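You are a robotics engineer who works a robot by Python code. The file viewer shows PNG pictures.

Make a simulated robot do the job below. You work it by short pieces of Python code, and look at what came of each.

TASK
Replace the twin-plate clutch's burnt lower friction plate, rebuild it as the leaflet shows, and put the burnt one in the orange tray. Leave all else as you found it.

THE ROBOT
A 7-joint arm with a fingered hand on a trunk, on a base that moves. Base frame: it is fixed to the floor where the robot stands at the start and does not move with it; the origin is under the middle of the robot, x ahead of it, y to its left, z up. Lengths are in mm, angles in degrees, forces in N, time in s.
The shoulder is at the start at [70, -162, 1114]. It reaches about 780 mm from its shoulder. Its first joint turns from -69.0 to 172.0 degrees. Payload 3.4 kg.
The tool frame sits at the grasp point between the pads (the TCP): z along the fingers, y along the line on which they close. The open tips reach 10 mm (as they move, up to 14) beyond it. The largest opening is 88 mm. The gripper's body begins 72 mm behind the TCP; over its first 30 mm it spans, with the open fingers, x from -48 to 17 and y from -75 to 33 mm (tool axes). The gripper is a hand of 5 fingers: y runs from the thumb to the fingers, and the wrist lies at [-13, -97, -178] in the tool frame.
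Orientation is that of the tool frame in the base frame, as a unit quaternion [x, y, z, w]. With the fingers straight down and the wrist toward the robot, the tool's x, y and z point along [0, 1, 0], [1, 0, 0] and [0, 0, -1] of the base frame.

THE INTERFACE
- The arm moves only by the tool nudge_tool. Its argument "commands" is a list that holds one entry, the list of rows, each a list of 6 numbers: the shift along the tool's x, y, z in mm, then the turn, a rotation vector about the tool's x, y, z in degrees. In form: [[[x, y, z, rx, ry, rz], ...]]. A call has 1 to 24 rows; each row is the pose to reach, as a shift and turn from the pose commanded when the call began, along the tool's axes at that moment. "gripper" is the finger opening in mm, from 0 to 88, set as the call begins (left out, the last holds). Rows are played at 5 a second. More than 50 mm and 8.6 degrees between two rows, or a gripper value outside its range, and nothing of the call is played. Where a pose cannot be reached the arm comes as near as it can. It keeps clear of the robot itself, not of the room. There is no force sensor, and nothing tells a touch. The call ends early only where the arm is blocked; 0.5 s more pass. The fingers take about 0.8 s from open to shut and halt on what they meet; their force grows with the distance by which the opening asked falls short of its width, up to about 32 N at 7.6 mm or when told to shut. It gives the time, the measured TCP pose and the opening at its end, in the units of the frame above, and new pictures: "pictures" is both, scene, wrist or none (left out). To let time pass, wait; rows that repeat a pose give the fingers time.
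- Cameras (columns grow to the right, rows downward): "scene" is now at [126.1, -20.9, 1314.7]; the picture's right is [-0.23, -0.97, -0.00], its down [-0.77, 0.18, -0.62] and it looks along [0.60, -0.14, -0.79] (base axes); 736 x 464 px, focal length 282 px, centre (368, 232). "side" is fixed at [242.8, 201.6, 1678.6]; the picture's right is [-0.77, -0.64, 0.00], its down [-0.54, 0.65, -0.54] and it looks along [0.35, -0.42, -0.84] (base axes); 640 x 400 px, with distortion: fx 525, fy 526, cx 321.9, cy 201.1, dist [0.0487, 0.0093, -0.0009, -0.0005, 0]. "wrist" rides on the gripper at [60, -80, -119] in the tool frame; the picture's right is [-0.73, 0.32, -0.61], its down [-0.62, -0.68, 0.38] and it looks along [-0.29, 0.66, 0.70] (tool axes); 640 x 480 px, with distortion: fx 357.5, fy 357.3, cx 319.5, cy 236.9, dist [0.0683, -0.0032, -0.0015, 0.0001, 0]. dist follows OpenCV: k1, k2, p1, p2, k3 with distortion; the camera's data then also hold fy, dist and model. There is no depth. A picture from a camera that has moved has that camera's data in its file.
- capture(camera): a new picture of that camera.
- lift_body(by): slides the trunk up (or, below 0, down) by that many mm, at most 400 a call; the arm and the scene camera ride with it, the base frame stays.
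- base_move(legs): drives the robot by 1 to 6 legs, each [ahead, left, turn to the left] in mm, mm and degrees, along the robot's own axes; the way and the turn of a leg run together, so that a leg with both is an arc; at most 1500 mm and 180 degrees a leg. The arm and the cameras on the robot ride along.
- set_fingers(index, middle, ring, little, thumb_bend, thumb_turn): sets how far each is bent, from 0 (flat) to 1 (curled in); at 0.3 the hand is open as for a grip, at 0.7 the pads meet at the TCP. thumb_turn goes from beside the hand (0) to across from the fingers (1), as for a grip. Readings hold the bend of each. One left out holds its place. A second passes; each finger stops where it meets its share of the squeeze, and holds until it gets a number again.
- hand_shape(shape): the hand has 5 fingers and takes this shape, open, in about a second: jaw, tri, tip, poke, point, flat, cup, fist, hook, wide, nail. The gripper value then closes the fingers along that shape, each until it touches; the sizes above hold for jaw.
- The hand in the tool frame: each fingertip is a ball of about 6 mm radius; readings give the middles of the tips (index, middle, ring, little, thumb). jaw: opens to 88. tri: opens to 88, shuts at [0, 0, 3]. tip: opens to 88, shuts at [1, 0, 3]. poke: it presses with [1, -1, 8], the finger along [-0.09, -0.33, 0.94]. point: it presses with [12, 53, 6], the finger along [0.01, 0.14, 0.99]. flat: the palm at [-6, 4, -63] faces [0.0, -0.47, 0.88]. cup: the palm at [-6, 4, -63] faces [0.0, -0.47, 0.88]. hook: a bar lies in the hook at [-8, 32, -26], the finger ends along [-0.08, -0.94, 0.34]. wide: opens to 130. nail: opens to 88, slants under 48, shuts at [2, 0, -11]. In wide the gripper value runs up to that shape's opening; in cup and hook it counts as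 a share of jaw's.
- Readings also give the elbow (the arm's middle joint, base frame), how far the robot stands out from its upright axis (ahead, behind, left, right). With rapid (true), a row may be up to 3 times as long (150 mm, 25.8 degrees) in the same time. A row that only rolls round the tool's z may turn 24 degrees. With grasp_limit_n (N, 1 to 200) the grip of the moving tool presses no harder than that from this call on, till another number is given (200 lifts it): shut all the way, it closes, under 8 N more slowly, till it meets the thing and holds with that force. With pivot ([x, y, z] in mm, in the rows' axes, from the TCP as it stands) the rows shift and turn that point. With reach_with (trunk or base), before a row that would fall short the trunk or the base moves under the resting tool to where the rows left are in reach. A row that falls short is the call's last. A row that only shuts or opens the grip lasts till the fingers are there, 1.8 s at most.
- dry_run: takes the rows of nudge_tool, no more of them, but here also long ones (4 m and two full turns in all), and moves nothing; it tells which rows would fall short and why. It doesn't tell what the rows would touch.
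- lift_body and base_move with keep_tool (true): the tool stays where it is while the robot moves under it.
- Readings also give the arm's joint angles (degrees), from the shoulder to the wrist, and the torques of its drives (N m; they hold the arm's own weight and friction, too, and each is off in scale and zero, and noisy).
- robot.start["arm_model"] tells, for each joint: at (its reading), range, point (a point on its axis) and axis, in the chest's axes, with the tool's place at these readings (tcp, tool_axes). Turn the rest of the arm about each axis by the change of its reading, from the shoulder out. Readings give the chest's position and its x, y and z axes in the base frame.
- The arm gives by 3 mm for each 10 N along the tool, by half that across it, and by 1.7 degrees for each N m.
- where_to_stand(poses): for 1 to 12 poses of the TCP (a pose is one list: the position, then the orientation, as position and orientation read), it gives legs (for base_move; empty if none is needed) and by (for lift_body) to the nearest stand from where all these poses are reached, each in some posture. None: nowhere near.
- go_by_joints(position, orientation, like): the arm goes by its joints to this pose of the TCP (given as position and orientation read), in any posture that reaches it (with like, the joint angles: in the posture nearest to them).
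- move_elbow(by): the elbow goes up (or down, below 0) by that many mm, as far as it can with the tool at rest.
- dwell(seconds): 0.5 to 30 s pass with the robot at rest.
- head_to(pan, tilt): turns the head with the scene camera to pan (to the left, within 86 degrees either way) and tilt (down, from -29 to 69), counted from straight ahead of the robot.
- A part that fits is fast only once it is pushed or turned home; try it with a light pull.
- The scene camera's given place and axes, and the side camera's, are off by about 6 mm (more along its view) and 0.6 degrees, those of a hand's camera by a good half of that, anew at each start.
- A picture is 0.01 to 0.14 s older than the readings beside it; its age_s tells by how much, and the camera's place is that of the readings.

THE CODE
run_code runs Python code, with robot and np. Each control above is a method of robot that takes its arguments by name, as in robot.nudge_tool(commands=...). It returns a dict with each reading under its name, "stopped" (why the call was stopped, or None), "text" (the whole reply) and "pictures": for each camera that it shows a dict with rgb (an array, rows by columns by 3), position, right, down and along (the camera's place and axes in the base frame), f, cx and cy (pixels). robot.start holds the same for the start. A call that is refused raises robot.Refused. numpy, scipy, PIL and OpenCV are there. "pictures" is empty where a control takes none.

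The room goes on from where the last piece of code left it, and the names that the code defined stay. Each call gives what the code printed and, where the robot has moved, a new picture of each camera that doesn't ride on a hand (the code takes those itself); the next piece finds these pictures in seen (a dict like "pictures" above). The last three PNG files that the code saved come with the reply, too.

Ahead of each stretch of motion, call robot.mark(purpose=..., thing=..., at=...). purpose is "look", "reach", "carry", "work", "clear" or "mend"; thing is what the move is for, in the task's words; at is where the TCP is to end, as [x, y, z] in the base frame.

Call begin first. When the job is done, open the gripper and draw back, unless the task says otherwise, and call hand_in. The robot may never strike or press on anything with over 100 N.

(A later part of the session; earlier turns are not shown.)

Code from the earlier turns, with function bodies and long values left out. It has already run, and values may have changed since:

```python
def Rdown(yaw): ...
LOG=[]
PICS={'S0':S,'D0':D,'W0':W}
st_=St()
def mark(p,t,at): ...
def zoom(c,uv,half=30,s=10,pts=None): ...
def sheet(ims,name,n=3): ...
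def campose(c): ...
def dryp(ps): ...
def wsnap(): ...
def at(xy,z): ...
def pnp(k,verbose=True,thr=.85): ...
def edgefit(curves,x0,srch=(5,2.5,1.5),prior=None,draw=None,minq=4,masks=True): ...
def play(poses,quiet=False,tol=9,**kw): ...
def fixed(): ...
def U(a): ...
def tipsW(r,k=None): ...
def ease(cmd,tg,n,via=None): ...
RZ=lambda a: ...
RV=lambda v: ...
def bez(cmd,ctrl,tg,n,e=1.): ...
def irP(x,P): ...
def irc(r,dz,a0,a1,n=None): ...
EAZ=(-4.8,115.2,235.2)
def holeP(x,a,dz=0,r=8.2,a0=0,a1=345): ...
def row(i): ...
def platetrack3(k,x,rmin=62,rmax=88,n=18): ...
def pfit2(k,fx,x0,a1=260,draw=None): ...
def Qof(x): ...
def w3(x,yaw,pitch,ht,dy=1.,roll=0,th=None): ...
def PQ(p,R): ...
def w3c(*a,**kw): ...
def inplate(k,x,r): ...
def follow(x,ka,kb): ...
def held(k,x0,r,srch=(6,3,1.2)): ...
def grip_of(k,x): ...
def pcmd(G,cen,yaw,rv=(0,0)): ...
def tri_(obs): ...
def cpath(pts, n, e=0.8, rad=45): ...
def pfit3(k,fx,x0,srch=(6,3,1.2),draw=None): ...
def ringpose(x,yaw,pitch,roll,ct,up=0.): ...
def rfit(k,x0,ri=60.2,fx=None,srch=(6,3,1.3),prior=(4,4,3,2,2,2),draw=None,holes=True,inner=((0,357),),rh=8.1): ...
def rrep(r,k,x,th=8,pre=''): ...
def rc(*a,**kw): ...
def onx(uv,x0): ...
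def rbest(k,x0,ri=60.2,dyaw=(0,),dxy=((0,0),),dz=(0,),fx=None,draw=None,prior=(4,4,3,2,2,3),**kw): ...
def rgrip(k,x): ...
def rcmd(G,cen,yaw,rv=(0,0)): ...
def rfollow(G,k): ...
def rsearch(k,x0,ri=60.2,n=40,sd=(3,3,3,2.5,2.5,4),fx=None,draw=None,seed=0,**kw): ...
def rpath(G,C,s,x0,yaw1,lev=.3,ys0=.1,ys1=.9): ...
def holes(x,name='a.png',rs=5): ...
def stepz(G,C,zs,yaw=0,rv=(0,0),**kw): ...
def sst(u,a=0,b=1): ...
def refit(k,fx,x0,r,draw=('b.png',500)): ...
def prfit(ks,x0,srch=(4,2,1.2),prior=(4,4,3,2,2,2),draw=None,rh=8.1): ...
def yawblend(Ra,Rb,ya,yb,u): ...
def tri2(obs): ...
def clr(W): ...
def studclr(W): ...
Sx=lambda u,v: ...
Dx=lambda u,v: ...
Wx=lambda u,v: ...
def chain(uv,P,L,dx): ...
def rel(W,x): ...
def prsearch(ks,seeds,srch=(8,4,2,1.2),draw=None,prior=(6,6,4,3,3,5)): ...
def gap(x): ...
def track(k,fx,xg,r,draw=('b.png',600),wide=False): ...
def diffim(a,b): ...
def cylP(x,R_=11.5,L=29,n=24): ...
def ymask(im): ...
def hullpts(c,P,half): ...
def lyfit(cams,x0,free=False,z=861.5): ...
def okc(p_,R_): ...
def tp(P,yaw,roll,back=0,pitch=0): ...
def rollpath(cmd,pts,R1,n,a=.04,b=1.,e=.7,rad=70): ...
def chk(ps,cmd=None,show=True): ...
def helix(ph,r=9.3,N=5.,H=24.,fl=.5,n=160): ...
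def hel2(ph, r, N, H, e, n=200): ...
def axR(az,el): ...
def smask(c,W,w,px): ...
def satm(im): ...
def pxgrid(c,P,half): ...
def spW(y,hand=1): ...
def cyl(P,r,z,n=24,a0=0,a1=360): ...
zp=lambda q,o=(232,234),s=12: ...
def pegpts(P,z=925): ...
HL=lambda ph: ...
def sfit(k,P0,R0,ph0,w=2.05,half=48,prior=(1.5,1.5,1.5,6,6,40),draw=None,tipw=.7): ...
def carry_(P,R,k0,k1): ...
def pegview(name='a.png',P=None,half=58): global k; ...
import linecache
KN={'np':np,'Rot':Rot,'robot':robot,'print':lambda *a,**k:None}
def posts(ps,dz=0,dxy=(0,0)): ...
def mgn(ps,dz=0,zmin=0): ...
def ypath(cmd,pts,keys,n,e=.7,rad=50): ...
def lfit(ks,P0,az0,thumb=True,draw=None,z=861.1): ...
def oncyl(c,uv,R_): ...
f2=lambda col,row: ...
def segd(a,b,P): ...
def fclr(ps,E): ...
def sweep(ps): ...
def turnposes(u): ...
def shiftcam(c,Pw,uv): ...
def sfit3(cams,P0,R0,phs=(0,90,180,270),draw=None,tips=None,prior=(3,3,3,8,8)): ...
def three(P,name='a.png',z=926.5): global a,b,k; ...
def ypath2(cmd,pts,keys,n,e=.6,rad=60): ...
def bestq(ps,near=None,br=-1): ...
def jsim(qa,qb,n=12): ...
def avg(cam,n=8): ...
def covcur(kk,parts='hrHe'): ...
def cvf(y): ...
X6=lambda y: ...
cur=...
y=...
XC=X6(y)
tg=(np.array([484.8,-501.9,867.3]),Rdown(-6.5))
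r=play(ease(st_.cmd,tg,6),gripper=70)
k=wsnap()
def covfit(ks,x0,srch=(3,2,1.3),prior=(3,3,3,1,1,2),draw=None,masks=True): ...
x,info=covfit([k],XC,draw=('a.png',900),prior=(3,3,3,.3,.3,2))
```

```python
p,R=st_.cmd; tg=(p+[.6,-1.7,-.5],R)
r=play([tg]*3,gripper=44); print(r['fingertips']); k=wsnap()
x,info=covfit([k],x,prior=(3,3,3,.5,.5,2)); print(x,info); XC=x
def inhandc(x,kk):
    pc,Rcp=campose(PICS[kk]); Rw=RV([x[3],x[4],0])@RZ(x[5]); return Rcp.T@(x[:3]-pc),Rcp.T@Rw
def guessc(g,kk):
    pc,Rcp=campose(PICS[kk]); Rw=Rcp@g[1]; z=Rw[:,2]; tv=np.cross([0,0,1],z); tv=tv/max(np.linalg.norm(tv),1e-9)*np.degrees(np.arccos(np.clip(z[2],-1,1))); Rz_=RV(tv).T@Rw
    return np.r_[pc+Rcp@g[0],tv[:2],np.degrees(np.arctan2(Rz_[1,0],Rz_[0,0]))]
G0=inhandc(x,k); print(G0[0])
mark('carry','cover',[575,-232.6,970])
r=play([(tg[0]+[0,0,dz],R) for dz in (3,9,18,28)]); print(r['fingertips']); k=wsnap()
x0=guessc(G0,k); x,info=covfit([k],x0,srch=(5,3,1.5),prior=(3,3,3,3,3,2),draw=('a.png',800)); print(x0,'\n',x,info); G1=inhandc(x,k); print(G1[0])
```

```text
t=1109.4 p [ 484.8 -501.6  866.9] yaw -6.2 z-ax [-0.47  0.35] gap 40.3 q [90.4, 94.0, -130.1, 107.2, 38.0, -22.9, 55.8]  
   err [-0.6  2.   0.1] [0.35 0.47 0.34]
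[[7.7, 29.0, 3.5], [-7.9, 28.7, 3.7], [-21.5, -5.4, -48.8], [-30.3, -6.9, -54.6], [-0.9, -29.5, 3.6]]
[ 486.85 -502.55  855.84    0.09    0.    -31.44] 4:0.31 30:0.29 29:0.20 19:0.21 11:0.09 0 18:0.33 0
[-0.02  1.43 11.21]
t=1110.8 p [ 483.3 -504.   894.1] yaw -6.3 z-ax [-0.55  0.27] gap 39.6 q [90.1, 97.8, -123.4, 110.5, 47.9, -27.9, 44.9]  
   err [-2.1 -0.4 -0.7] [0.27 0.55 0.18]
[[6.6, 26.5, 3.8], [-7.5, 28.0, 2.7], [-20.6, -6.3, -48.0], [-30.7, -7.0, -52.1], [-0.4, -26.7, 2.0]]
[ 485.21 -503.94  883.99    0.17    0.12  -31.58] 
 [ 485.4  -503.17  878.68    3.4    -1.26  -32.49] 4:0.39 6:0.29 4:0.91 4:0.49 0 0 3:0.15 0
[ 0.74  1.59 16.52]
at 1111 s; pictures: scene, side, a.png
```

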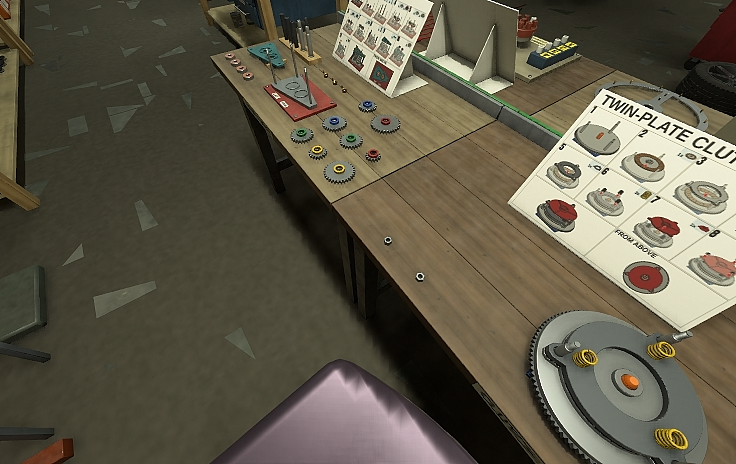

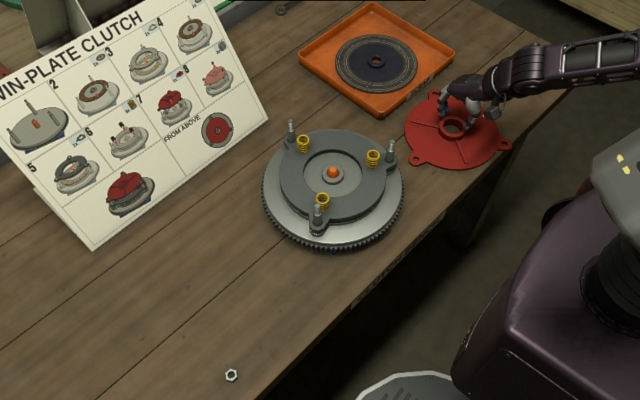

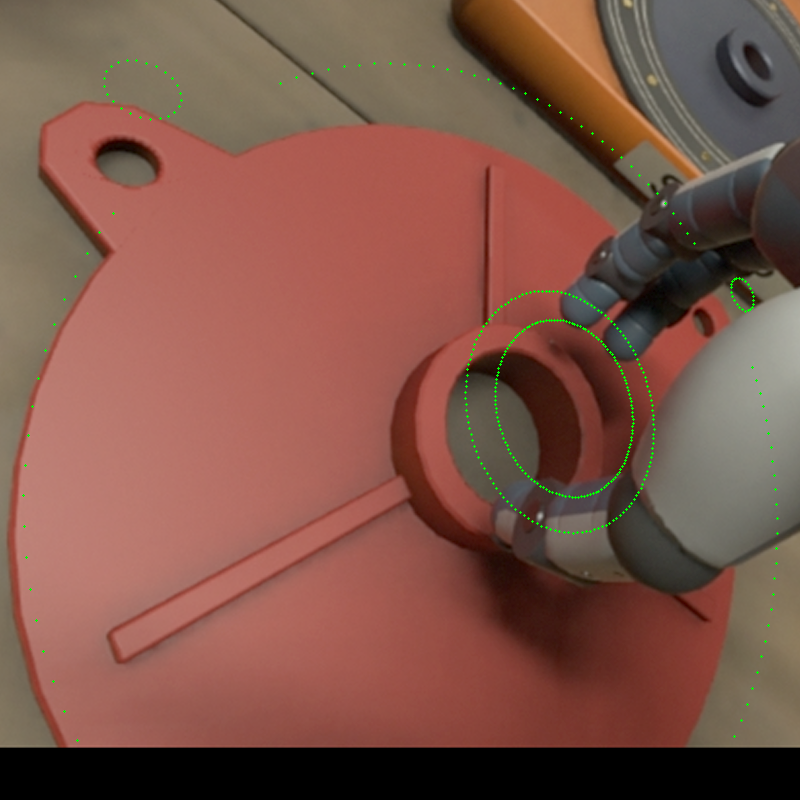

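```python
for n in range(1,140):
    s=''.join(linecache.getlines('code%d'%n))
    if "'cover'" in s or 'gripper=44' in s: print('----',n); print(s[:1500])
ks=[kk for kk in PICS if kk[0]=='W' and 'tp' in PICS[kk] and np.linalg.norm(PICS[kk]['tp'][:2]-[575,-233])<4 and 968<PICS[kk]['tp'][2]<978 and kk[1:].isdigit() and int(kk[1:])<80]; print(ks)
sheet([zoom(PICS[kk],(320,300),110,3) for kk in ks[-2:]+['W534']],'a.png',3)
```

```text
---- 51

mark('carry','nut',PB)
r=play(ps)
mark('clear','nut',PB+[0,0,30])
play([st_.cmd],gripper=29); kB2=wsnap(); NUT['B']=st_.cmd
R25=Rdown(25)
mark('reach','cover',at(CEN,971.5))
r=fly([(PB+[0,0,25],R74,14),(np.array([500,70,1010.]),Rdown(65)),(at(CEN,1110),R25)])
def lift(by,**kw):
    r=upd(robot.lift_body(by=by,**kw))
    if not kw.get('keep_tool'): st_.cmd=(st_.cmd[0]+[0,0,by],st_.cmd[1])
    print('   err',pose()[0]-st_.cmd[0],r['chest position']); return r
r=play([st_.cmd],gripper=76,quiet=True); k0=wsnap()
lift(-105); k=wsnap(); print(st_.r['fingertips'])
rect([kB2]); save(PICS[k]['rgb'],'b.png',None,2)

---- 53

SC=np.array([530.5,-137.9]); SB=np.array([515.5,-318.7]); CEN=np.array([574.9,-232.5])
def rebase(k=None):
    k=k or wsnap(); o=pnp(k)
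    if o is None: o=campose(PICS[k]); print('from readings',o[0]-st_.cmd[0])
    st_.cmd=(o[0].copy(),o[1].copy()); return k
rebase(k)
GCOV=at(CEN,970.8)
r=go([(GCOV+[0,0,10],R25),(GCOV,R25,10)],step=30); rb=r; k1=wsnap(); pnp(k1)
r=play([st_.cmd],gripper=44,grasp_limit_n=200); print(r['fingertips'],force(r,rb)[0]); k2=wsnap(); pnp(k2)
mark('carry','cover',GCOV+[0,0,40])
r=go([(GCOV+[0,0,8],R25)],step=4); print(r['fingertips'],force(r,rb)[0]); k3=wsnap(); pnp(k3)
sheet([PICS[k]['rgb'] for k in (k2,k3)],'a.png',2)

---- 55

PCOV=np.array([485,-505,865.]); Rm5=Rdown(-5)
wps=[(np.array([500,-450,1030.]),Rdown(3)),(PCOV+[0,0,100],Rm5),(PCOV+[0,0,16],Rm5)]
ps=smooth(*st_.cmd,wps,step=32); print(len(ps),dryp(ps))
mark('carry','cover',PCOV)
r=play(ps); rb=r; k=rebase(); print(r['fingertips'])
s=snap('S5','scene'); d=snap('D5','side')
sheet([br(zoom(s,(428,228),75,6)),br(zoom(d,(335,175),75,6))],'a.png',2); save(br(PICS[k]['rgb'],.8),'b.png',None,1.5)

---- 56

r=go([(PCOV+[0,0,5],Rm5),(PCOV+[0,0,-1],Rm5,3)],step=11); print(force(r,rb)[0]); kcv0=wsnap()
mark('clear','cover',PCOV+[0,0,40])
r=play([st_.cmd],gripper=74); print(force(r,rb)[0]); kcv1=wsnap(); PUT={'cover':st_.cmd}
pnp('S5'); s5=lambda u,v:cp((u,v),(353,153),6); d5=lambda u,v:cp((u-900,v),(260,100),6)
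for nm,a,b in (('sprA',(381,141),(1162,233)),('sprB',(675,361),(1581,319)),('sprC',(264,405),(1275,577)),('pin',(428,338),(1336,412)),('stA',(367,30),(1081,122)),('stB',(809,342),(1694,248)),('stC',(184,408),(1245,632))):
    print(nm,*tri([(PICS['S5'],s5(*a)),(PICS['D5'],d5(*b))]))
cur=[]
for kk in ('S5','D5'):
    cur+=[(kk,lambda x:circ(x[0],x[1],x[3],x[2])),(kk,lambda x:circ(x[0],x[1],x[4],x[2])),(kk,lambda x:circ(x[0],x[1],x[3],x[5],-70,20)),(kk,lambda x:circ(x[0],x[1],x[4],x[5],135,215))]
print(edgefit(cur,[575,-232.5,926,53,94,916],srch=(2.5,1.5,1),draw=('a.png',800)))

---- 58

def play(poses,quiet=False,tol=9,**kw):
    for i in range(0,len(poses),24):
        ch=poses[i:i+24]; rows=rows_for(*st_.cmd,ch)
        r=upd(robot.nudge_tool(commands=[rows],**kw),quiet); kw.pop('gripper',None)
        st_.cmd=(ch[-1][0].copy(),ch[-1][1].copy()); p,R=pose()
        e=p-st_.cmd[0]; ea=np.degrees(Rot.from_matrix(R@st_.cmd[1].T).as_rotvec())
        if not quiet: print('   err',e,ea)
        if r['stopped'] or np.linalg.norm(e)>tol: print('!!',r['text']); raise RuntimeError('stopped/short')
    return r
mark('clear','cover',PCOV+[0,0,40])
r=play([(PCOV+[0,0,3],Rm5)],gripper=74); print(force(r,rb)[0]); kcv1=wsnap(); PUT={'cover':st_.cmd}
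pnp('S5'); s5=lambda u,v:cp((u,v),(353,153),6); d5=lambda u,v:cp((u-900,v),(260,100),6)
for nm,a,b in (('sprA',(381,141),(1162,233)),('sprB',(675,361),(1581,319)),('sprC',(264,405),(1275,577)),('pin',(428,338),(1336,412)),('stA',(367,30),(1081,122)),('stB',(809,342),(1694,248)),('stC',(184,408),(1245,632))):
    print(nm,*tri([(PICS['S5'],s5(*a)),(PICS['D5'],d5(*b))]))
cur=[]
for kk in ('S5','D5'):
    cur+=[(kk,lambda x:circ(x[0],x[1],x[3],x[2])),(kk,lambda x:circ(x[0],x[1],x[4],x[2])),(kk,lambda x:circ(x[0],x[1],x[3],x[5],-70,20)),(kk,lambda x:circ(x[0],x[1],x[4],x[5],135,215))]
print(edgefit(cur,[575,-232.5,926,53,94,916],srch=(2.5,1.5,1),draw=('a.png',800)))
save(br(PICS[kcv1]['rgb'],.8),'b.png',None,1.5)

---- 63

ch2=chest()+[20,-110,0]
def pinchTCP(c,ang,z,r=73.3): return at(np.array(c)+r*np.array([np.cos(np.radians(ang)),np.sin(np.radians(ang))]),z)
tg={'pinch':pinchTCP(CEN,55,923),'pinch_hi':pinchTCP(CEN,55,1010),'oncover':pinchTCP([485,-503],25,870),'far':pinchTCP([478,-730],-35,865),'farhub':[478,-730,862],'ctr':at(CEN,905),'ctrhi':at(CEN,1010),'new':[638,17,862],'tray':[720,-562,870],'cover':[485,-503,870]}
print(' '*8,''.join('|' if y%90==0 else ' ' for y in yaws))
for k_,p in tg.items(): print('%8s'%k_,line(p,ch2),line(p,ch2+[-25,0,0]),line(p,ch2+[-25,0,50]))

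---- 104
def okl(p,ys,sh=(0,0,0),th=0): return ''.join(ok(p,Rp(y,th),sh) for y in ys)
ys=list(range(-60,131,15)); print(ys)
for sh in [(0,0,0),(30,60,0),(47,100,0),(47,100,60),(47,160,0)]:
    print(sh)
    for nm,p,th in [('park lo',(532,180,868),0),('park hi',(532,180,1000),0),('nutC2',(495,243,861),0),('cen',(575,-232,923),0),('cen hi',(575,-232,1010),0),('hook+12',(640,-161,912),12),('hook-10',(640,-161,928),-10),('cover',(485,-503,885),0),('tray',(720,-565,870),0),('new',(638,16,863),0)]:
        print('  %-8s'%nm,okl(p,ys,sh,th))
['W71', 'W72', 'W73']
at 1111 s; pictures: a.png
```

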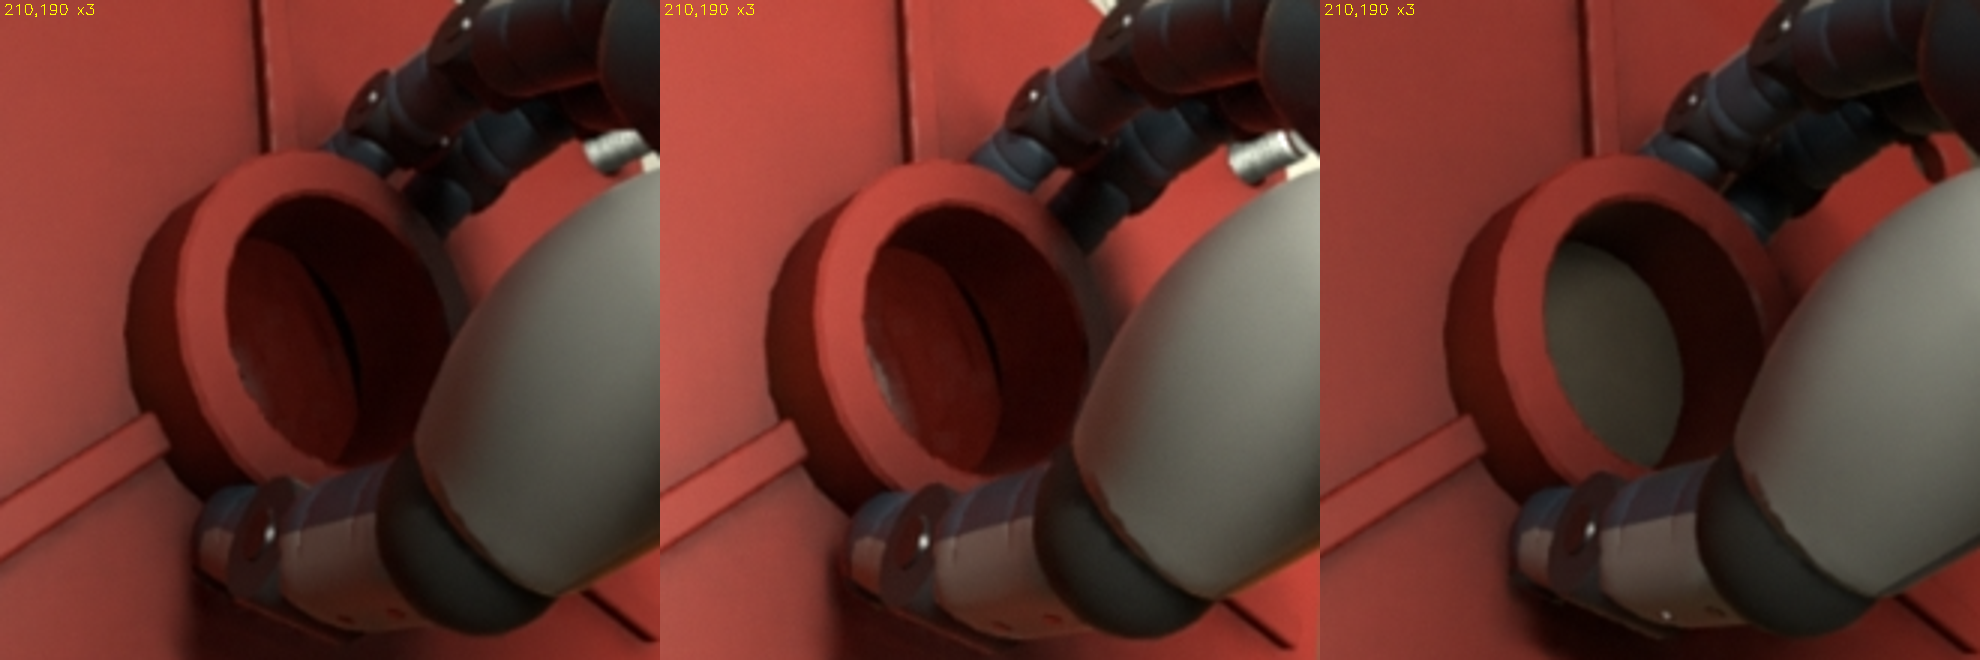

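```python
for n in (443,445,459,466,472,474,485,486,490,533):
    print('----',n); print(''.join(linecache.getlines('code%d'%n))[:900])
x,info=covfit([k],XC,srch=(5,3,1.5),prior=(3,3,3,.5,.5,2)); print(x,info)
```

```text
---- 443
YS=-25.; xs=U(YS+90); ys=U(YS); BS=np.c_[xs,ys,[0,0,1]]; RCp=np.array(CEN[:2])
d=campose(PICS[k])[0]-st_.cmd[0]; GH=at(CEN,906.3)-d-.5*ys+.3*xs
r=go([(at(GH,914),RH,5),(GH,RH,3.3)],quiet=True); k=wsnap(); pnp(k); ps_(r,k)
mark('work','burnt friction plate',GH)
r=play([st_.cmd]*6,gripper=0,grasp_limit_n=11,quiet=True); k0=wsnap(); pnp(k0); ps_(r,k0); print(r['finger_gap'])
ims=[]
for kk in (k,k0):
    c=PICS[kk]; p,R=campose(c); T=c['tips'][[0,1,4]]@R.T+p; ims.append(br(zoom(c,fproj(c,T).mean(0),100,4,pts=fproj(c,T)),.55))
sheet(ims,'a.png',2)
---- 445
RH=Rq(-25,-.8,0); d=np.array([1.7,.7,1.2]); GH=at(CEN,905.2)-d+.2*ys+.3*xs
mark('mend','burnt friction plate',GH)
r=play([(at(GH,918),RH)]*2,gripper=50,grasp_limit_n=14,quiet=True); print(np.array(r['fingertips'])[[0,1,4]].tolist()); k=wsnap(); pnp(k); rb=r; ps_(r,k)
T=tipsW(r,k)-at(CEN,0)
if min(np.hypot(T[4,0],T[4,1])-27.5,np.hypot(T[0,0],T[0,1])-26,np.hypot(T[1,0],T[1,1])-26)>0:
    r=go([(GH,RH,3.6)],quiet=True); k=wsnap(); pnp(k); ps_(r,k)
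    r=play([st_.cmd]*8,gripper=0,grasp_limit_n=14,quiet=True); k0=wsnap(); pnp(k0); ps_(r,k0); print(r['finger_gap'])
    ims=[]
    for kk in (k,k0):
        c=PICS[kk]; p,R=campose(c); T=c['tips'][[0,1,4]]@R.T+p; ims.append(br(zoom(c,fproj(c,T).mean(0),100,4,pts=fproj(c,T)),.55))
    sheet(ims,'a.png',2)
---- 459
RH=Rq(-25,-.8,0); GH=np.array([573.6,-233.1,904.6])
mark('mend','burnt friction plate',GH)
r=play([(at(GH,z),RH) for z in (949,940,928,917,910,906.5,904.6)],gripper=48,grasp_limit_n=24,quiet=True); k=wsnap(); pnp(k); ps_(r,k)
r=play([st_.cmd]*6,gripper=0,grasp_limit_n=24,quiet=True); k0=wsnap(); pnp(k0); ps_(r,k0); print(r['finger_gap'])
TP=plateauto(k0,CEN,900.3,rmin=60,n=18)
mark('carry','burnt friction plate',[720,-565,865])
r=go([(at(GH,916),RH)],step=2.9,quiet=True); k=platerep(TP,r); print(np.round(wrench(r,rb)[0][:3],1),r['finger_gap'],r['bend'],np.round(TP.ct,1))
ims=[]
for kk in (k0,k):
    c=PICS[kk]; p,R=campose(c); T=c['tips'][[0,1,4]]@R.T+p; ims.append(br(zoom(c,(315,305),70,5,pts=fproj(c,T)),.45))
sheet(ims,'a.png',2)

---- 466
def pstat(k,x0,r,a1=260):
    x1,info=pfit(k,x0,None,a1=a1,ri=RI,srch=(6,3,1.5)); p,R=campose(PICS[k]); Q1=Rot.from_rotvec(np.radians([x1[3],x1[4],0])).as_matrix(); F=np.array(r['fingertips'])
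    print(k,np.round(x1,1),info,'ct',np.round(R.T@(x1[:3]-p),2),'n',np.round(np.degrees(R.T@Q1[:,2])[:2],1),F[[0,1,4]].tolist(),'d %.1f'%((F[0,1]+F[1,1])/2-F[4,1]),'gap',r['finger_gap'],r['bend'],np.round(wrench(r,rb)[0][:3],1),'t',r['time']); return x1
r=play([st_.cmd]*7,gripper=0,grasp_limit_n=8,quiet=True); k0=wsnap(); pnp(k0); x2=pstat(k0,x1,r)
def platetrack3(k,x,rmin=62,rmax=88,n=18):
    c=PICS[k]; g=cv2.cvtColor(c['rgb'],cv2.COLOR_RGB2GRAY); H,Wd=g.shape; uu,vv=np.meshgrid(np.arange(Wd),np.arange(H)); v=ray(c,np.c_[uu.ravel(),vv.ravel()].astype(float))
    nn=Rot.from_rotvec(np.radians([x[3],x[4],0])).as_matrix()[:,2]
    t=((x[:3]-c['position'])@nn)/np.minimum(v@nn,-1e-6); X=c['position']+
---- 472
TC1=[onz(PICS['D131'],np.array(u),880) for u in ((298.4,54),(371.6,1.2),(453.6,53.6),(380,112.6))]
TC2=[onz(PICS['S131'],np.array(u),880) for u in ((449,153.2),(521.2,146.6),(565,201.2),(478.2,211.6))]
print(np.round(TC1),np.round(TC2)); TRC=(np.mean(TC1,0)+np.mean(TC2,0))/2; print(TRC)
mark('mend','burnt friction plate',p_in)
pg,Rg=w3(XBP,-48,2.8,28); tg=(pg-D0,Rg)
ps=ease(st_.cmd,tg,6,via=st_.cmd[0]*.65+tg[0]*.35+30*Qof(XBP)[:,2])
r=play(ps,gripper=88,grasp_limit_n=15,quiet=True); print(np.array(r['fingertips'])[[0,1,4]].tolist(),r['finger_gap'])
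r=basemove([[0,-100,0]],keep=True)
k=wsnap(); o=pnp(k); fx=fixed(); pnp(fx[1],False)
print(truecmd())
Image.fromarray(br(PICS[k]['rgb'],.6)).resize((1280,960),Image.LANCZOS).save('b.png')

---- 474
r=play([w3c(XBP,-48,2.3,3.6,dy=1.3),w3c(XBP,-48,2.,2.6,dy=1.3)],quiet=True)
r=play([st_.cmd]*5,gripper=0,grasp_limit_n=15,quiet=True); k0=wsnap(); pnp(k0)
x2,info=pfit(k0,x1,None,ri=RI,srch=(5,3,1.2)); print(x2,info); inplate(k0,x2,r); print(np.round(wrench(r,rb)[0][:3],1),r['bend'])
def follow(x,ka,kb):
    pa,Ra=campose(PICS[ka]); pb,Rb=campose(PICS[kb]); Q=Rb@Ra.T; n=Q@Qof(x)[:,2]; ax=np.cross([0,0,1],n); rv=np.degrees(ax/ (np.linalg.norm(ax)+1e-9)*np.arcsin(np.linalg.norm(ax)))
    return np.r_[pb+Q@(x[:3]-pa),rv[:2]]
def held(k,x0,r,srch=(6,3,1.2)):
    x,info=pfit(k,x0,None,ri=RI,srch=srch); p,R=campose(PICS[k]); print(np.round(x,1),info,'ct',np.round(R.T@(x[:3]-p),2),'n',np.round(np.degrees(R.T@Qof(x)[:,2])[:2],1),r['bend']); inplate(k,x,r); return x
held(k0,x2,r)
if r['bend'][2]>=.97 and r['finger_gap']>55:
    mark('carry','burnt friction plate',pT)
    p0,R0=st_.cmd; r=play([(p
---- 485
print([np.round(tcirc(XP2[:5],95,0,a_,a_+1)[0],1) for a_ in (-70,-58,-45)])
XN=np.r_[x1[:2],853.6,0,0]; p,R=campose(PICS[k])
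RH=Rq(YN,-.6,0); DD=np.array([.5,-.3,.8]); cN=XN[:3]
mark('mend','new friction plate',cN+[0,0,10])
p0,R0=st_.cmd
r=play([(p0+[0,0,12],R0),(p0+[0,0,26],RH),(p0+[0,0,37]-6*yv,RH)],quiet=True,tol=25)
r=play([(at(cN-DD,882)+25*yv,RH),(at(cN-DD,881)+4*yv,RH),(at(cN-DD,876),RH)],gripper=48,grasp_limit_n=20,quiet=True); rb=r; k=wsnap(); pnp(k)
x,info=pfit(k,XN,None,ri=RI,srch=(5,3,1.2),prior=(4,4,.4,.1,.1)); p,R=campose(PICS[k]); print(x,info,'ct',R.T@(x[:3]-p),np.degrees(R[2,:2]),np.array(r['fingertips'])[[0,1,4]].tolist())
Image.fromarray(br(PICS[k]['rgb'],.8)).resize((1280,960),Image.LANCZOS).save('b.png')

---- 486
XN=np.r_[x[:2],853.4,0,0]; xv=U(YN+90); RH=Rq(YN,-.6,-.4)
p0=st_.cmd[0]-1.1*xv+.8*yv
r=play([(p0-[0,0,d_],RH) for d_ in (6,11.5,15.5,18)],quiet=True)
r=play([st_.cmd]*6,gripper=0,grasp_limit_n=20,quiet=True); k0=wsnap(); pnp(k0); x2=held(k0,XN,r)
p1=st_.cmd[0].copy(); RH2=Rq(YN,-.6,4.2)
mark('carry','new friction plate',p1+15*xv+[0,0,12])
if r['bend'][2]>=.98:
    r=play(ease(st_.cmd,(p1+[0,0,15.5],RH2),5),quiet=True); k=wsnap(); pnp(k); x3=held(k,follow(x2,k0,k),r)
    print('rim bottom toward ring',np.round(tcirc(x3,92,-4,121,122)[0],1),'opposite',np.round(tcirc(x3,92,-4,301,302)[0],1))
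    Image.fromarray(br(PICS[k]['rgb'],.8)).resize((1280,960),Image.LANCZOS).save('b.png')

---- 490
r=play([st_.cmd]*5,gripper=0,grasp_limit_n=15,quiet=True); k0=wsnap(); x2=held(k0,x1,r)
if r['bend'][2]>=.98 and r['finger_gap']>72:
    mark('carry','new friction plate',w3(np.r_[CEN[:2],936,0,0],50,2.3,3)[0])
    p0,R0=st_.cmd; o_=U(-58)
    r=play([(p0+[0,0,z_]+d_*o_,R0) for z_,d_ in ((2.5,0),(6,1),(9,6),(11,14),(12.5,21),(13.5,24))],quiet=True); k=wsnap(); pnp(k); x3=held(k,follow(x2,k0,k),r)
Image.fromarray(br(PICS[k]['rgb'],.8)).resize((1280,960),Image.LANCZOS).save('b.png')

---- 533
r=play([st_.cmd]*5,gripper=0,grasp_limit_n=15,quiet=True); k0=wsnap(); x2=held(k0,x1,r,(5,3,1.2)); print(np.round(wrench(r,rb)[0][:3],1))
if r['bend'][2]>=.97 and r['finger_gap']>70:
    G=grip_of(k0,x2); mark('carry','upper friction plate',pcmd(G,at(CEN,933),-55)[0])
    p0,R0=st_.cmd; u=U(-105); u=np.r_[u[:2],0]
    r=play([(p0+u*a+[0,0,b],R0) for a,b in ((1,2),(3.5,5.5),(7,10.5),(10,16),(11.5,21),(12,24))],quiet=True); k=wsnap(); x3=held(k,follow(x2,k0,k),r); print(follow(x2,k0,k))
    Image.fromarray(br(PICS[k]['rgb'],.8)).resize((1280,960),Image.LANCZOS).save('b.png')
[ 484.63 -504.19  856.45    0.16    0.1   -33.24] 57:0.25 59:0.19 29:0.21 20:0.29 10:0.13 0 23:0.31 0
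at 1111 s; pictures: none, as the robot has not moved
```

```python
for L_ in LOG:
    if L_.get('shape')=='tri' and 640<L_['time']<860: print(L_['time'],L_['position'],L_['finger_gap'],L_['fingertips'][0],L_['fingertips'][1],L_['fingertips'][4])
```

```text
782.3 [577.9, -231.7, 963.4] 78.6 [6.2, 45.5, 3.3] [-8.2, 44.1, 3.9] [0.4, -49.7, 1.1]
783.8 [575.7, -230.7, 923.0] 47.6 [7.3, 29.4, 3.6] [-8.3, 31.1, 2.6] [-0.3, -27.9, 3.6]
785.2 [573.0, -231.2, 909.8] 49.6 [6.1, 31.4, 2.4] [-7.1, 30.7, 3.3] [-0.3, -31.4, 3.6]
787.4 [573.1, -231.5, 909.6] 33.7 [7.0, 23.2, 3.2] [-6.8, 22.3, 2.8] [-0.3, -23.1, 1.5]
788.9 [573.9, -232.8, 918.3] 25.8 [6.2, 17.7, 2.5] [-7.2, 20.2, 3.8] [1.2, -13.1, 0.8]
790.7 [574.5, -232.2, 919.4] 46.6 [7.7, 31.2, 3.7] [-8.1, 30.0, 3.5] [-0.7, -30.8, 1.9]
792.1 [574.0, -231.6, 908.4] 49.4 [7.7, 31.2, 3.7] [-8.1, 30.0, 3.5] [0.7, -32.1, 1.6]
793.9 [575.7, -231.4, 908.4] 32.1 [8.1, 21.0, 3.0] [-7.1, 19.2, 2.9] [0.3, -24.8, 2.1]
795.2 [573.7, -232.7, 915.8] 30.9 [7.2, 20.4, 4.5] [-6.8, 20.1, 4.1] [-0.2, -24.5, 1.9]
797.5 [574.0, -231.0, 953.1] 0.1 [7.1, 3.0, 3.2] [-8.5, 2.2, 2.6] [-0.5, -2.9, 2.4]
799.3 [574.1, -230.9, 908.7] 46.6 [7.5, 28.9, 3.5] [-6.6, 30.0, 2.9] [-1.3, -31.4, 2.3]
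801.0 [574.4, -231.0, 908.5] 29.8 [8.6, 22.4, 2.9] [-8.4, 22.1, 3.1] [0.1, -22.1, 1.2]
802.3 [574.9, -232.4, 916.7] 28.6 [7.1, 22.4, 4.4] [-7.1, 21.5, 3.8] [0.4, -23.1, 2.1]
803.7 [574.5, -233.3, 935.3] 28.5 [7.1, 22.4, 4.4] [-7.3, 21.5, 2.4] [0.4, -23.1, 2.1]
805.0 [575.7, -232.1, 956.5] 28.5 [7.1, 22.4, 4.4] [-7.3, 21.5, 2.4] [0.4, -23.1, 2.1]
806.9 [575.5, -232.0, 1001.0] 22.3 [6.3, 13.0, 2.5] [-6.8, 13.6, 1.3] [0.3, -8.3, -0.7]
809.2 [586.3, -218.8, 952.1] 46.8 [7.6, 29.6, 3.7] [-7.1, 29.2, 3.7] [0.1, -31.2, 2.5]
810.6 [582.9, -223.2, 941.9] 47.3 [7.6, 29.6, 3.7] [-7.1, 30.0, 3.1] [-1.9, -30.6, 2.3]
812.5 [584.0, -222.9, 943.0] 32.5 [7.0, 20.1, 3.5] [-6.7, 19.8, 3.3] [-1.3, -27.3, 2.3]
814.0 [582.9, -222.0, 954.6] 21.9 [6.6, 10.7, 1.9] [-7.5, 12.6, 2.2] [0.2, -14.7, 1.7]
816.7 [611.9, -248.1, 970.2] 82.8 [6.5, 49.1, 2.3] [-6.4, 49.7, 2.6] [0.0, -50.1, 1.4]
819.5 [612.1, -249.2, 969.7] 82.8 [6.5, 49.1, 2.3] [-6.4, 49.7, 2.6] [0.0, -50.1, 1.4]
820.9 [610.6, -255.6, 949.1] 82.8 [6.5, 49.1, 2.3] [-6.4, 49.7, 2.6] [0.0, -50.1, 1.4]
822.0 [610.4, -256.1, 946.5] 82.0 [6.5, 49.1, 2.3] [-6.4, 49.7, 2.6] [0.9, -50.5, 1.2]
823.7 [608.7, -254.1, 946.9] 75.7 [7.8, 42.9, 4.4] [-7.1, 44.7, 3.3] [2.3, -44.3, 2.0]
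825.1 [610.9, -256.7, 960.0] 75.5 [7.7, 44.2, 3.6] [-6.7, 44.8, 3.2] [1.6, -43.4, 2.4]
827.2 [608.4, -270.1, 993.9] 76.2 [6.8, 44.5, 4.2] [-6.7, 44.8, 3.2] [1.0, -43.5, 3.1]
832.5 [753.2, -600.6, 871.7] 76.3 [6.6, 44.7, 3.9] [-6.7, 44.8, 3.2] [1.0, -43.5, 3.1]
833.5 [752.4, -600.4, 865.2] 76.0 [6.8, 43.8, 4.4] [-6.7, 44.8, 3.2] [-0.4, -43.5, 2.4]
836.7 [750.6, -598.9, 888.9] 85.8 [7.2, 48.4, 3.3] [-7.0, 48.7, 3.8] [0.0, -49.0, 1.7]
841.6 [681.4, 41.9, 880.0] 83.8 [6.9, 48.8, 2.3] [-6.8, 49.3, 3.0] [-0.1, -49.9, 0.7]
842.8 [682.5, 44.9, 860.6] 83.8 [6.9, 48.8, 2.3] [-6.8, 49.3, 3.0] [-0.1, -49.9, 0.7]
845.7 [682.4, 44.6, 860.4] 84.8 [6.9, 48.8, 2.3] [-6.8, 49.3, 3.0] [-0.1, -49.9, 0.7]
846.7 [681.7, 42.6, 858.6] 85.1 [6.9, 48.8, 2.3] [-7.4, 51.1, 2.8] [-0.1, -49.9, 0.7]
848.5 [681.6, 44.7, 860.1] 74.5 [6.6, 42.0, 2.7] [-7.5, 43.7, 2.8] [-0.9, -42.7, 2.9]
850.2 [684.4, 46.1, 857.1] 80.1 [6.8, 49.0, 2.0] [-8.7, 49.9, 2.1] [0.1, -51.3, 1.6]
852.4 [678.3, 42.3, 880.7] 81.6 [6.8, 49.0, 2.0] [-7.2, 49.5, 3.2] [-0.2, -49.6, 0.8]
853.7 [639.0, 17.6, 876.9] 46.8 [7.9, 30.1, 3.5] [-7.5, 29.8, 2.9] [0.8, -28.4, 3.0]
854.8 [640.7, 18.4, 862.9] 47.4 [7.1, 30.1, 3.4] [-6.8, 28.5, 2.9] [-0.1, -30.4, 1.5]
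856.6 [641.1, 16.9, 863.5] 34.7 [8.0, 20.8, 3.5] [-7.0, 21.4, 3.7] [-0.6, -27.1, 1.7]
857.5 [641.2, 16.4, 863.8] 27.4 [7.4, 19.6, 4.2] [-8.0, 18.5, 3.1] [-0.6, -25.0, 2.3]
859.0 [640.5, 16.6, 875.3] 26.5 [7.4, 19.6, 4.2] [-7.0, 18.6, 3.0] [-0.2, -25.0, 2.6]
at 1111 s; pictures: none, as the robot has not moved
```

```python
XC=x; d=campose(PICS[k])[0]-st_.cmd[0]; print(d)
R=Rdown(-8); tgp=np.r_[XC[:2]-np.array([d[0],d[1]])*.5-.5*U(-8)[:2],866.3]; print(tgp)
mark('mend','cover',tgp)
p0=st_.cmd[0]
r=play([(at(tgp,z),R) for z in (893,888,880,872,868,866.3)],gripper=68,grasp_limit_n=20); k=wsnap(); rb=r
x,info=covfit([k],XC,prior=(3,3,3,.5,.5,2)); G0=inhandc(x,k); print(x,info,G0[0],np.array(r['fingertips'])[[0,1,4]].tolist())
```

```text
[-1.51 -0.23  0.42]
[ 484.89 -504.    866.3 ]
t=1112.3 p [ 485.8 -504.8  867.1] yaw -7.9 z-ax [-0.54  0.44] gap 67.5 q [89.3, 93.6, -129.2, 107.2, 35.9, -23.7, 59.4]  
   err [ 0.91 -0.8   0.8 ] [0.44 0.54 0.13]
[ 484.68 -503.62  856.43    0.16    0.21  -33.2 ] 14:0.17 29:0.19 29:0.19 18:0.34 11:0.20 0 19:0.48 0 [ 0.64 -0.87 10.81] [[8.1, 39.9, 4.2], [-7.3, 39.6, 2.8], [-0.2, -40.8, 1.9]]
at 1112 s; pictures: scene, side
```

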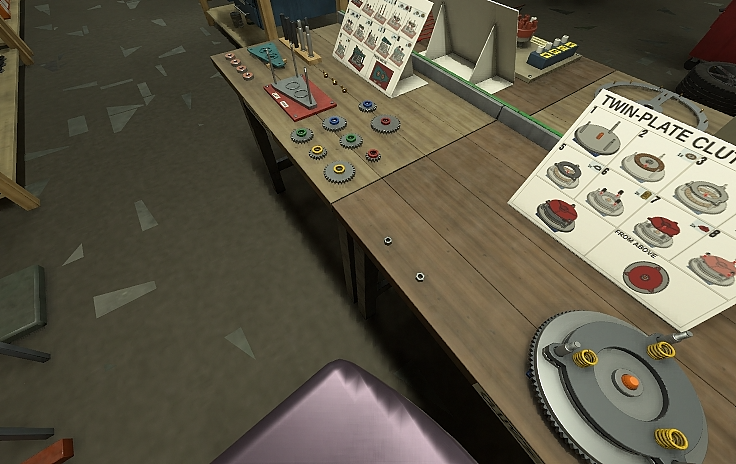

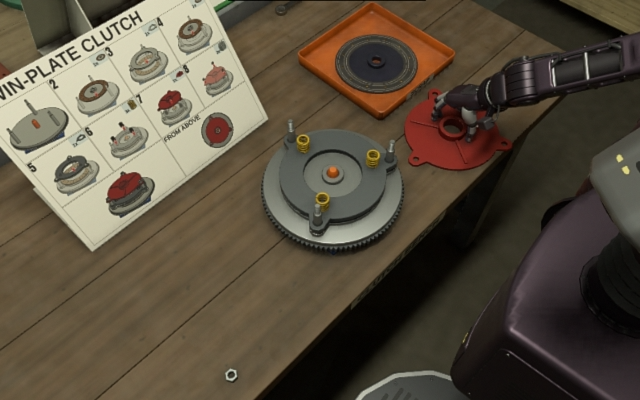

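```python
p,R=st_.cmd; tg=(p+R@[.6,-.4,1.0],R)
def cstat(r,G):
    global k
    k=wsnap(); x0=guessc(G,k); x,info=covfit([k],x0,srch=(5,3,1.5),prior=(3,3,3,3,3,2)); g=inhandc(x,k); F=np.array(r['fingertips'])
    print(k,'x',np.round(x,1),info,'| in hand',np.round(g[0],2),'n',np.round(np.degrees(g[1][:2,2]),1),'| tips',F[[0,1,4]].tolist(),'gap',r['finger_gap'],r['bend'],'F',np.round(wrench2(r,rb)[:3],1)); return x,g
def wrench2(r,r0):
    q=np.array(r['joint angles']); p,R,J,_=KN['fk'](q,True); J=J*180/np.pi; J[:3]/=1000; J[3:]/=200
    dt=np.array(r['joint torques'])-np.array(r0['joint torques']); w=1/np.array([.25,.25,.2,.2,.08,.08,.05])
    A=np.vstack([J.T*w[:,None],np.diag([1/20]*3+[1/1.]*3)]); return np.linalg.lstsq(A,np.r_[dt*w,np.zeros(6)],rcond=None)[0]
r=play([tg]*5,gripper=0,grasp_limit_n=20,quiet=True); x,G0=cstat(r,G0)
mark('carry','cover',[575,-232.6,970])
r=play([(tg[0]+[0,0,dz],R) for dz in (2,5,8,10)],quiet=True); x,G1=cstat(r,G0)
```

```text
W537 x [ 484.1 -503.9  855.2    0.1    0.2  -33.3] 0 25:0.23 29:0.17 18:0.27 11:0.18 0 22:0.53 0 | in hand [-0.72 -0.59 11.  ] n [ 0.3 -0.1] | tips [[6.7, 28.2, 2.6], [-7.4, 29.0, 2.5], [-0.1, -33.9, 2.5]] gap 49.1 [0.49, 0.49, 0.95, 0.96, 0.47, 1.0] F [-2.7  0.5  0.3]
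W538 x [ 485.  -502.3  864.3    0.9    0.   -32.9] 9:0.43 31:0.20 29:0.21 19:0.32 11:0.18 0 7:0.53 0 | in hand [ 0.23  0.03 11.53] n [-0.6 -0.5] | tips [[8.0, 27.6, 3.3], [-8.3, 28.4, 3.1], [1.0, -31.3, 2.7]] gap 41.9 [0.5, 0.5, 1.0, 1.0, 0.53, 0.99] F [-1.4  0.6  7.9]
at 1115 s; pictures: scene, side
```

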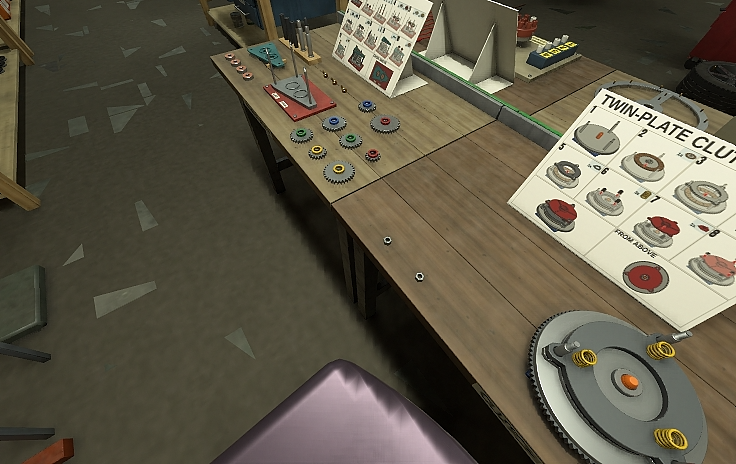

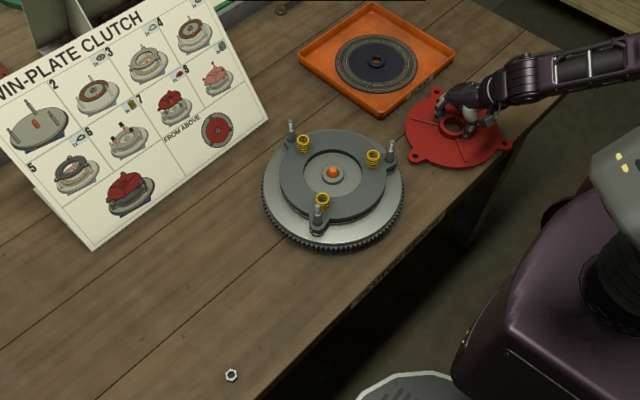

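```python
p,R=st_.cmd
r=play(ease(st_.cmd,(p+[0,0,28],R),7),quiet=True); x,G2=cstat(r,G1)
```

```text
W539 x [ 484.  -503.6  892.4    0.1    0.5  -34.1] 9:0.55 33:0.37 27:0.17 18:0.17 11:0.22 0 15:0.42 0 | in hand [-0.35 -0.18 11.91] n [0.3 0.1] | tips [[7.1, 27.6, 4.3], [-6.8, 28.2, 4.0], [0.1, -32.4, 3.1]] gap 41.7 [0.49, 0.5, 1.0, 1.0, 0.53, 1.0] F [-3.7  1.1  7.6]
at 1118 s; pictures: scene, side
```

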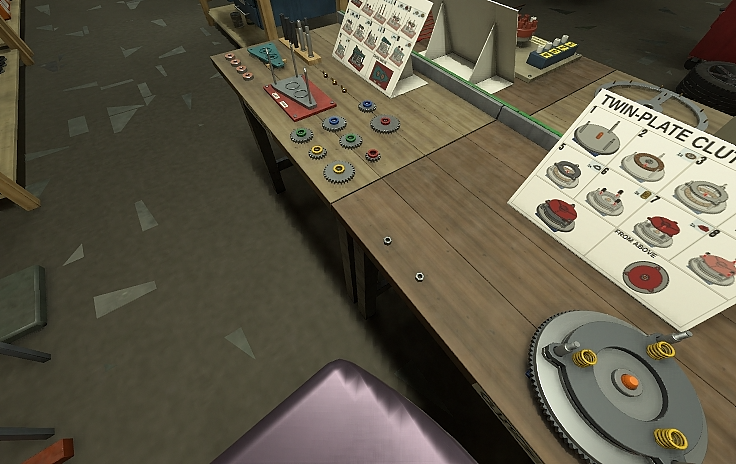

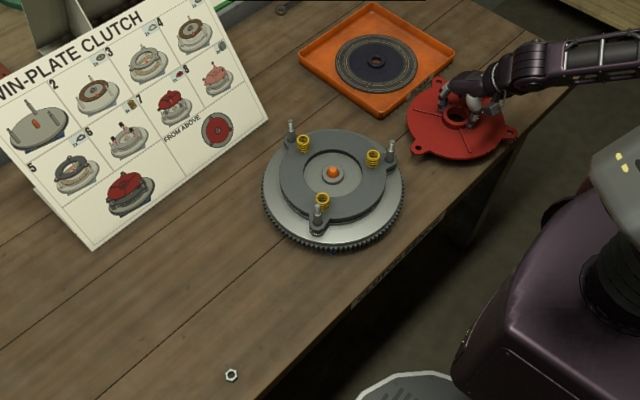

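```python
p,R=st_.cmd
ps=bez(st_.cmd,[p+[0,0,85]],(np.array([496,-468,1005.]),Rdown(-3)),11,e=.9); print(chk(ps,show=False)); t=dryp(ps+[(np.array([575,-232.6,1005.]),Rdown(25.5)),(np.array([575,-232.6,970.]),Rdown(25.5))]); print(t)
if t.startswith('every'):
    r=play(ps,quiet=True); x,G3=cstat(r,G2)
```

```text
[15.   0.7]
every row is in reach
fingertips at the last pose, as now bent (base frame): [[598.0, -215.0, 966.0], [604.0, -227.0, 966.0], [581.0, -254.0, 1025.0], [585.0, -263.0, 1029.0], [547.0, -247.0, 967.0]]
W540 x [ 498.2 -466.9  993.    -0.2    0.5  -29.5] 13:0.77 33:0.26 28:0.21 16:0.21 11:0.20 0 22:0.71 0 | in hand [-0.09 -0.09 12.12] n [0.5 0.2] | tips [[7.1, 27.6, 4.3], [-7.0, 28.7, 3.7], [0.1, -32.4, 3.1]] gap 41.2 [0.49, 0.5, 1.0, 1.0, 0.53, 1.0] F [0.3 0.1 6.7]
at 1120 s; pictures: scene, side
```

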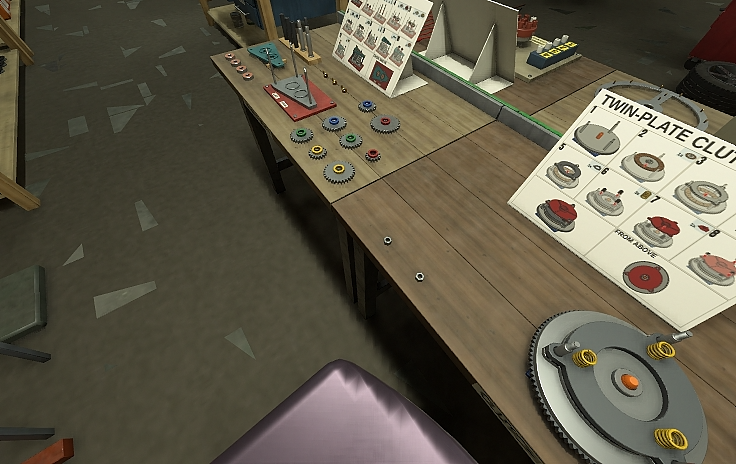

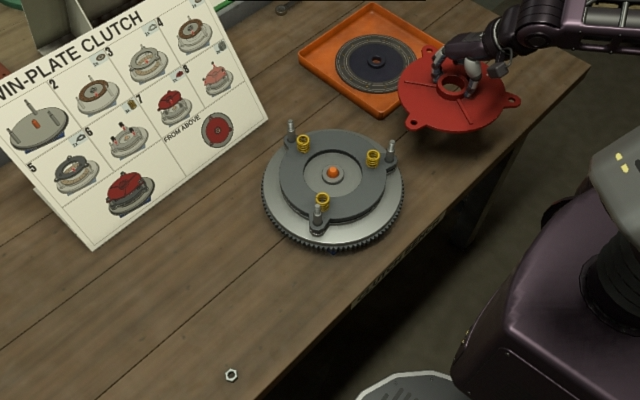

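```python
p,R=st_.cmd
tg=(np.array([574.6,-232.6,1000.]),Rdown(26.4))
ps=bez(st_.cmd,[np.array([560,-275,1009.])],tg,18,e=.9); print(chk(ps,show=False))
r=play(ps,quiet=True); x,G4=cstat(r,G3); a,b=fixed(); pnp(b,False)
x,info=covfit([k],x,srch=(3,2,1.3),prior=(3,3,3,3,3,2),draw=('a.png',1000)); print(x,info)
xd,info=covfit([b],x,srch=(2.5,1.5,1.2),prior=(3,3,1,.5,.5,2),draw=('b.png',900)); print(xd,info)
```

```text
[19.9  2.4]
W541 x [ 574.5 -232.9  988.7   -1.3    0.1   -2.2] 16:0.65 37:0.46 27:0.26 19:0.23 11:0.33 0 15:0.53 0 | in hand [ 0.1  -1.29 11.42] n [1.5 0.3] | tips [[7.1, 27.6, 4.3], [-8.4, 27.2, 3.4], [0.1, -32.4, 3.1]] gap 42.2 [0.49, 0.51, 1.0, 1.0, 0.53, 1.0] F [-3.2 -2.8 16.2]
[ 574.57 -232.89  988.66   -1.28    0.14   -2.26] 12:0.55 37:0.46 26:0.19 18:0.34 11:0.41 0 14:0.34 0
[ 573.89 -232.59  990.11   -1.28   -0.27   -2.42] 136:0.37 134:0.22 35:0.22 36:0.31 14:0.23 22:0.21 23:0.34 15:0.38
at 1125 s; pictures: scene, side, a.png, b.png
```

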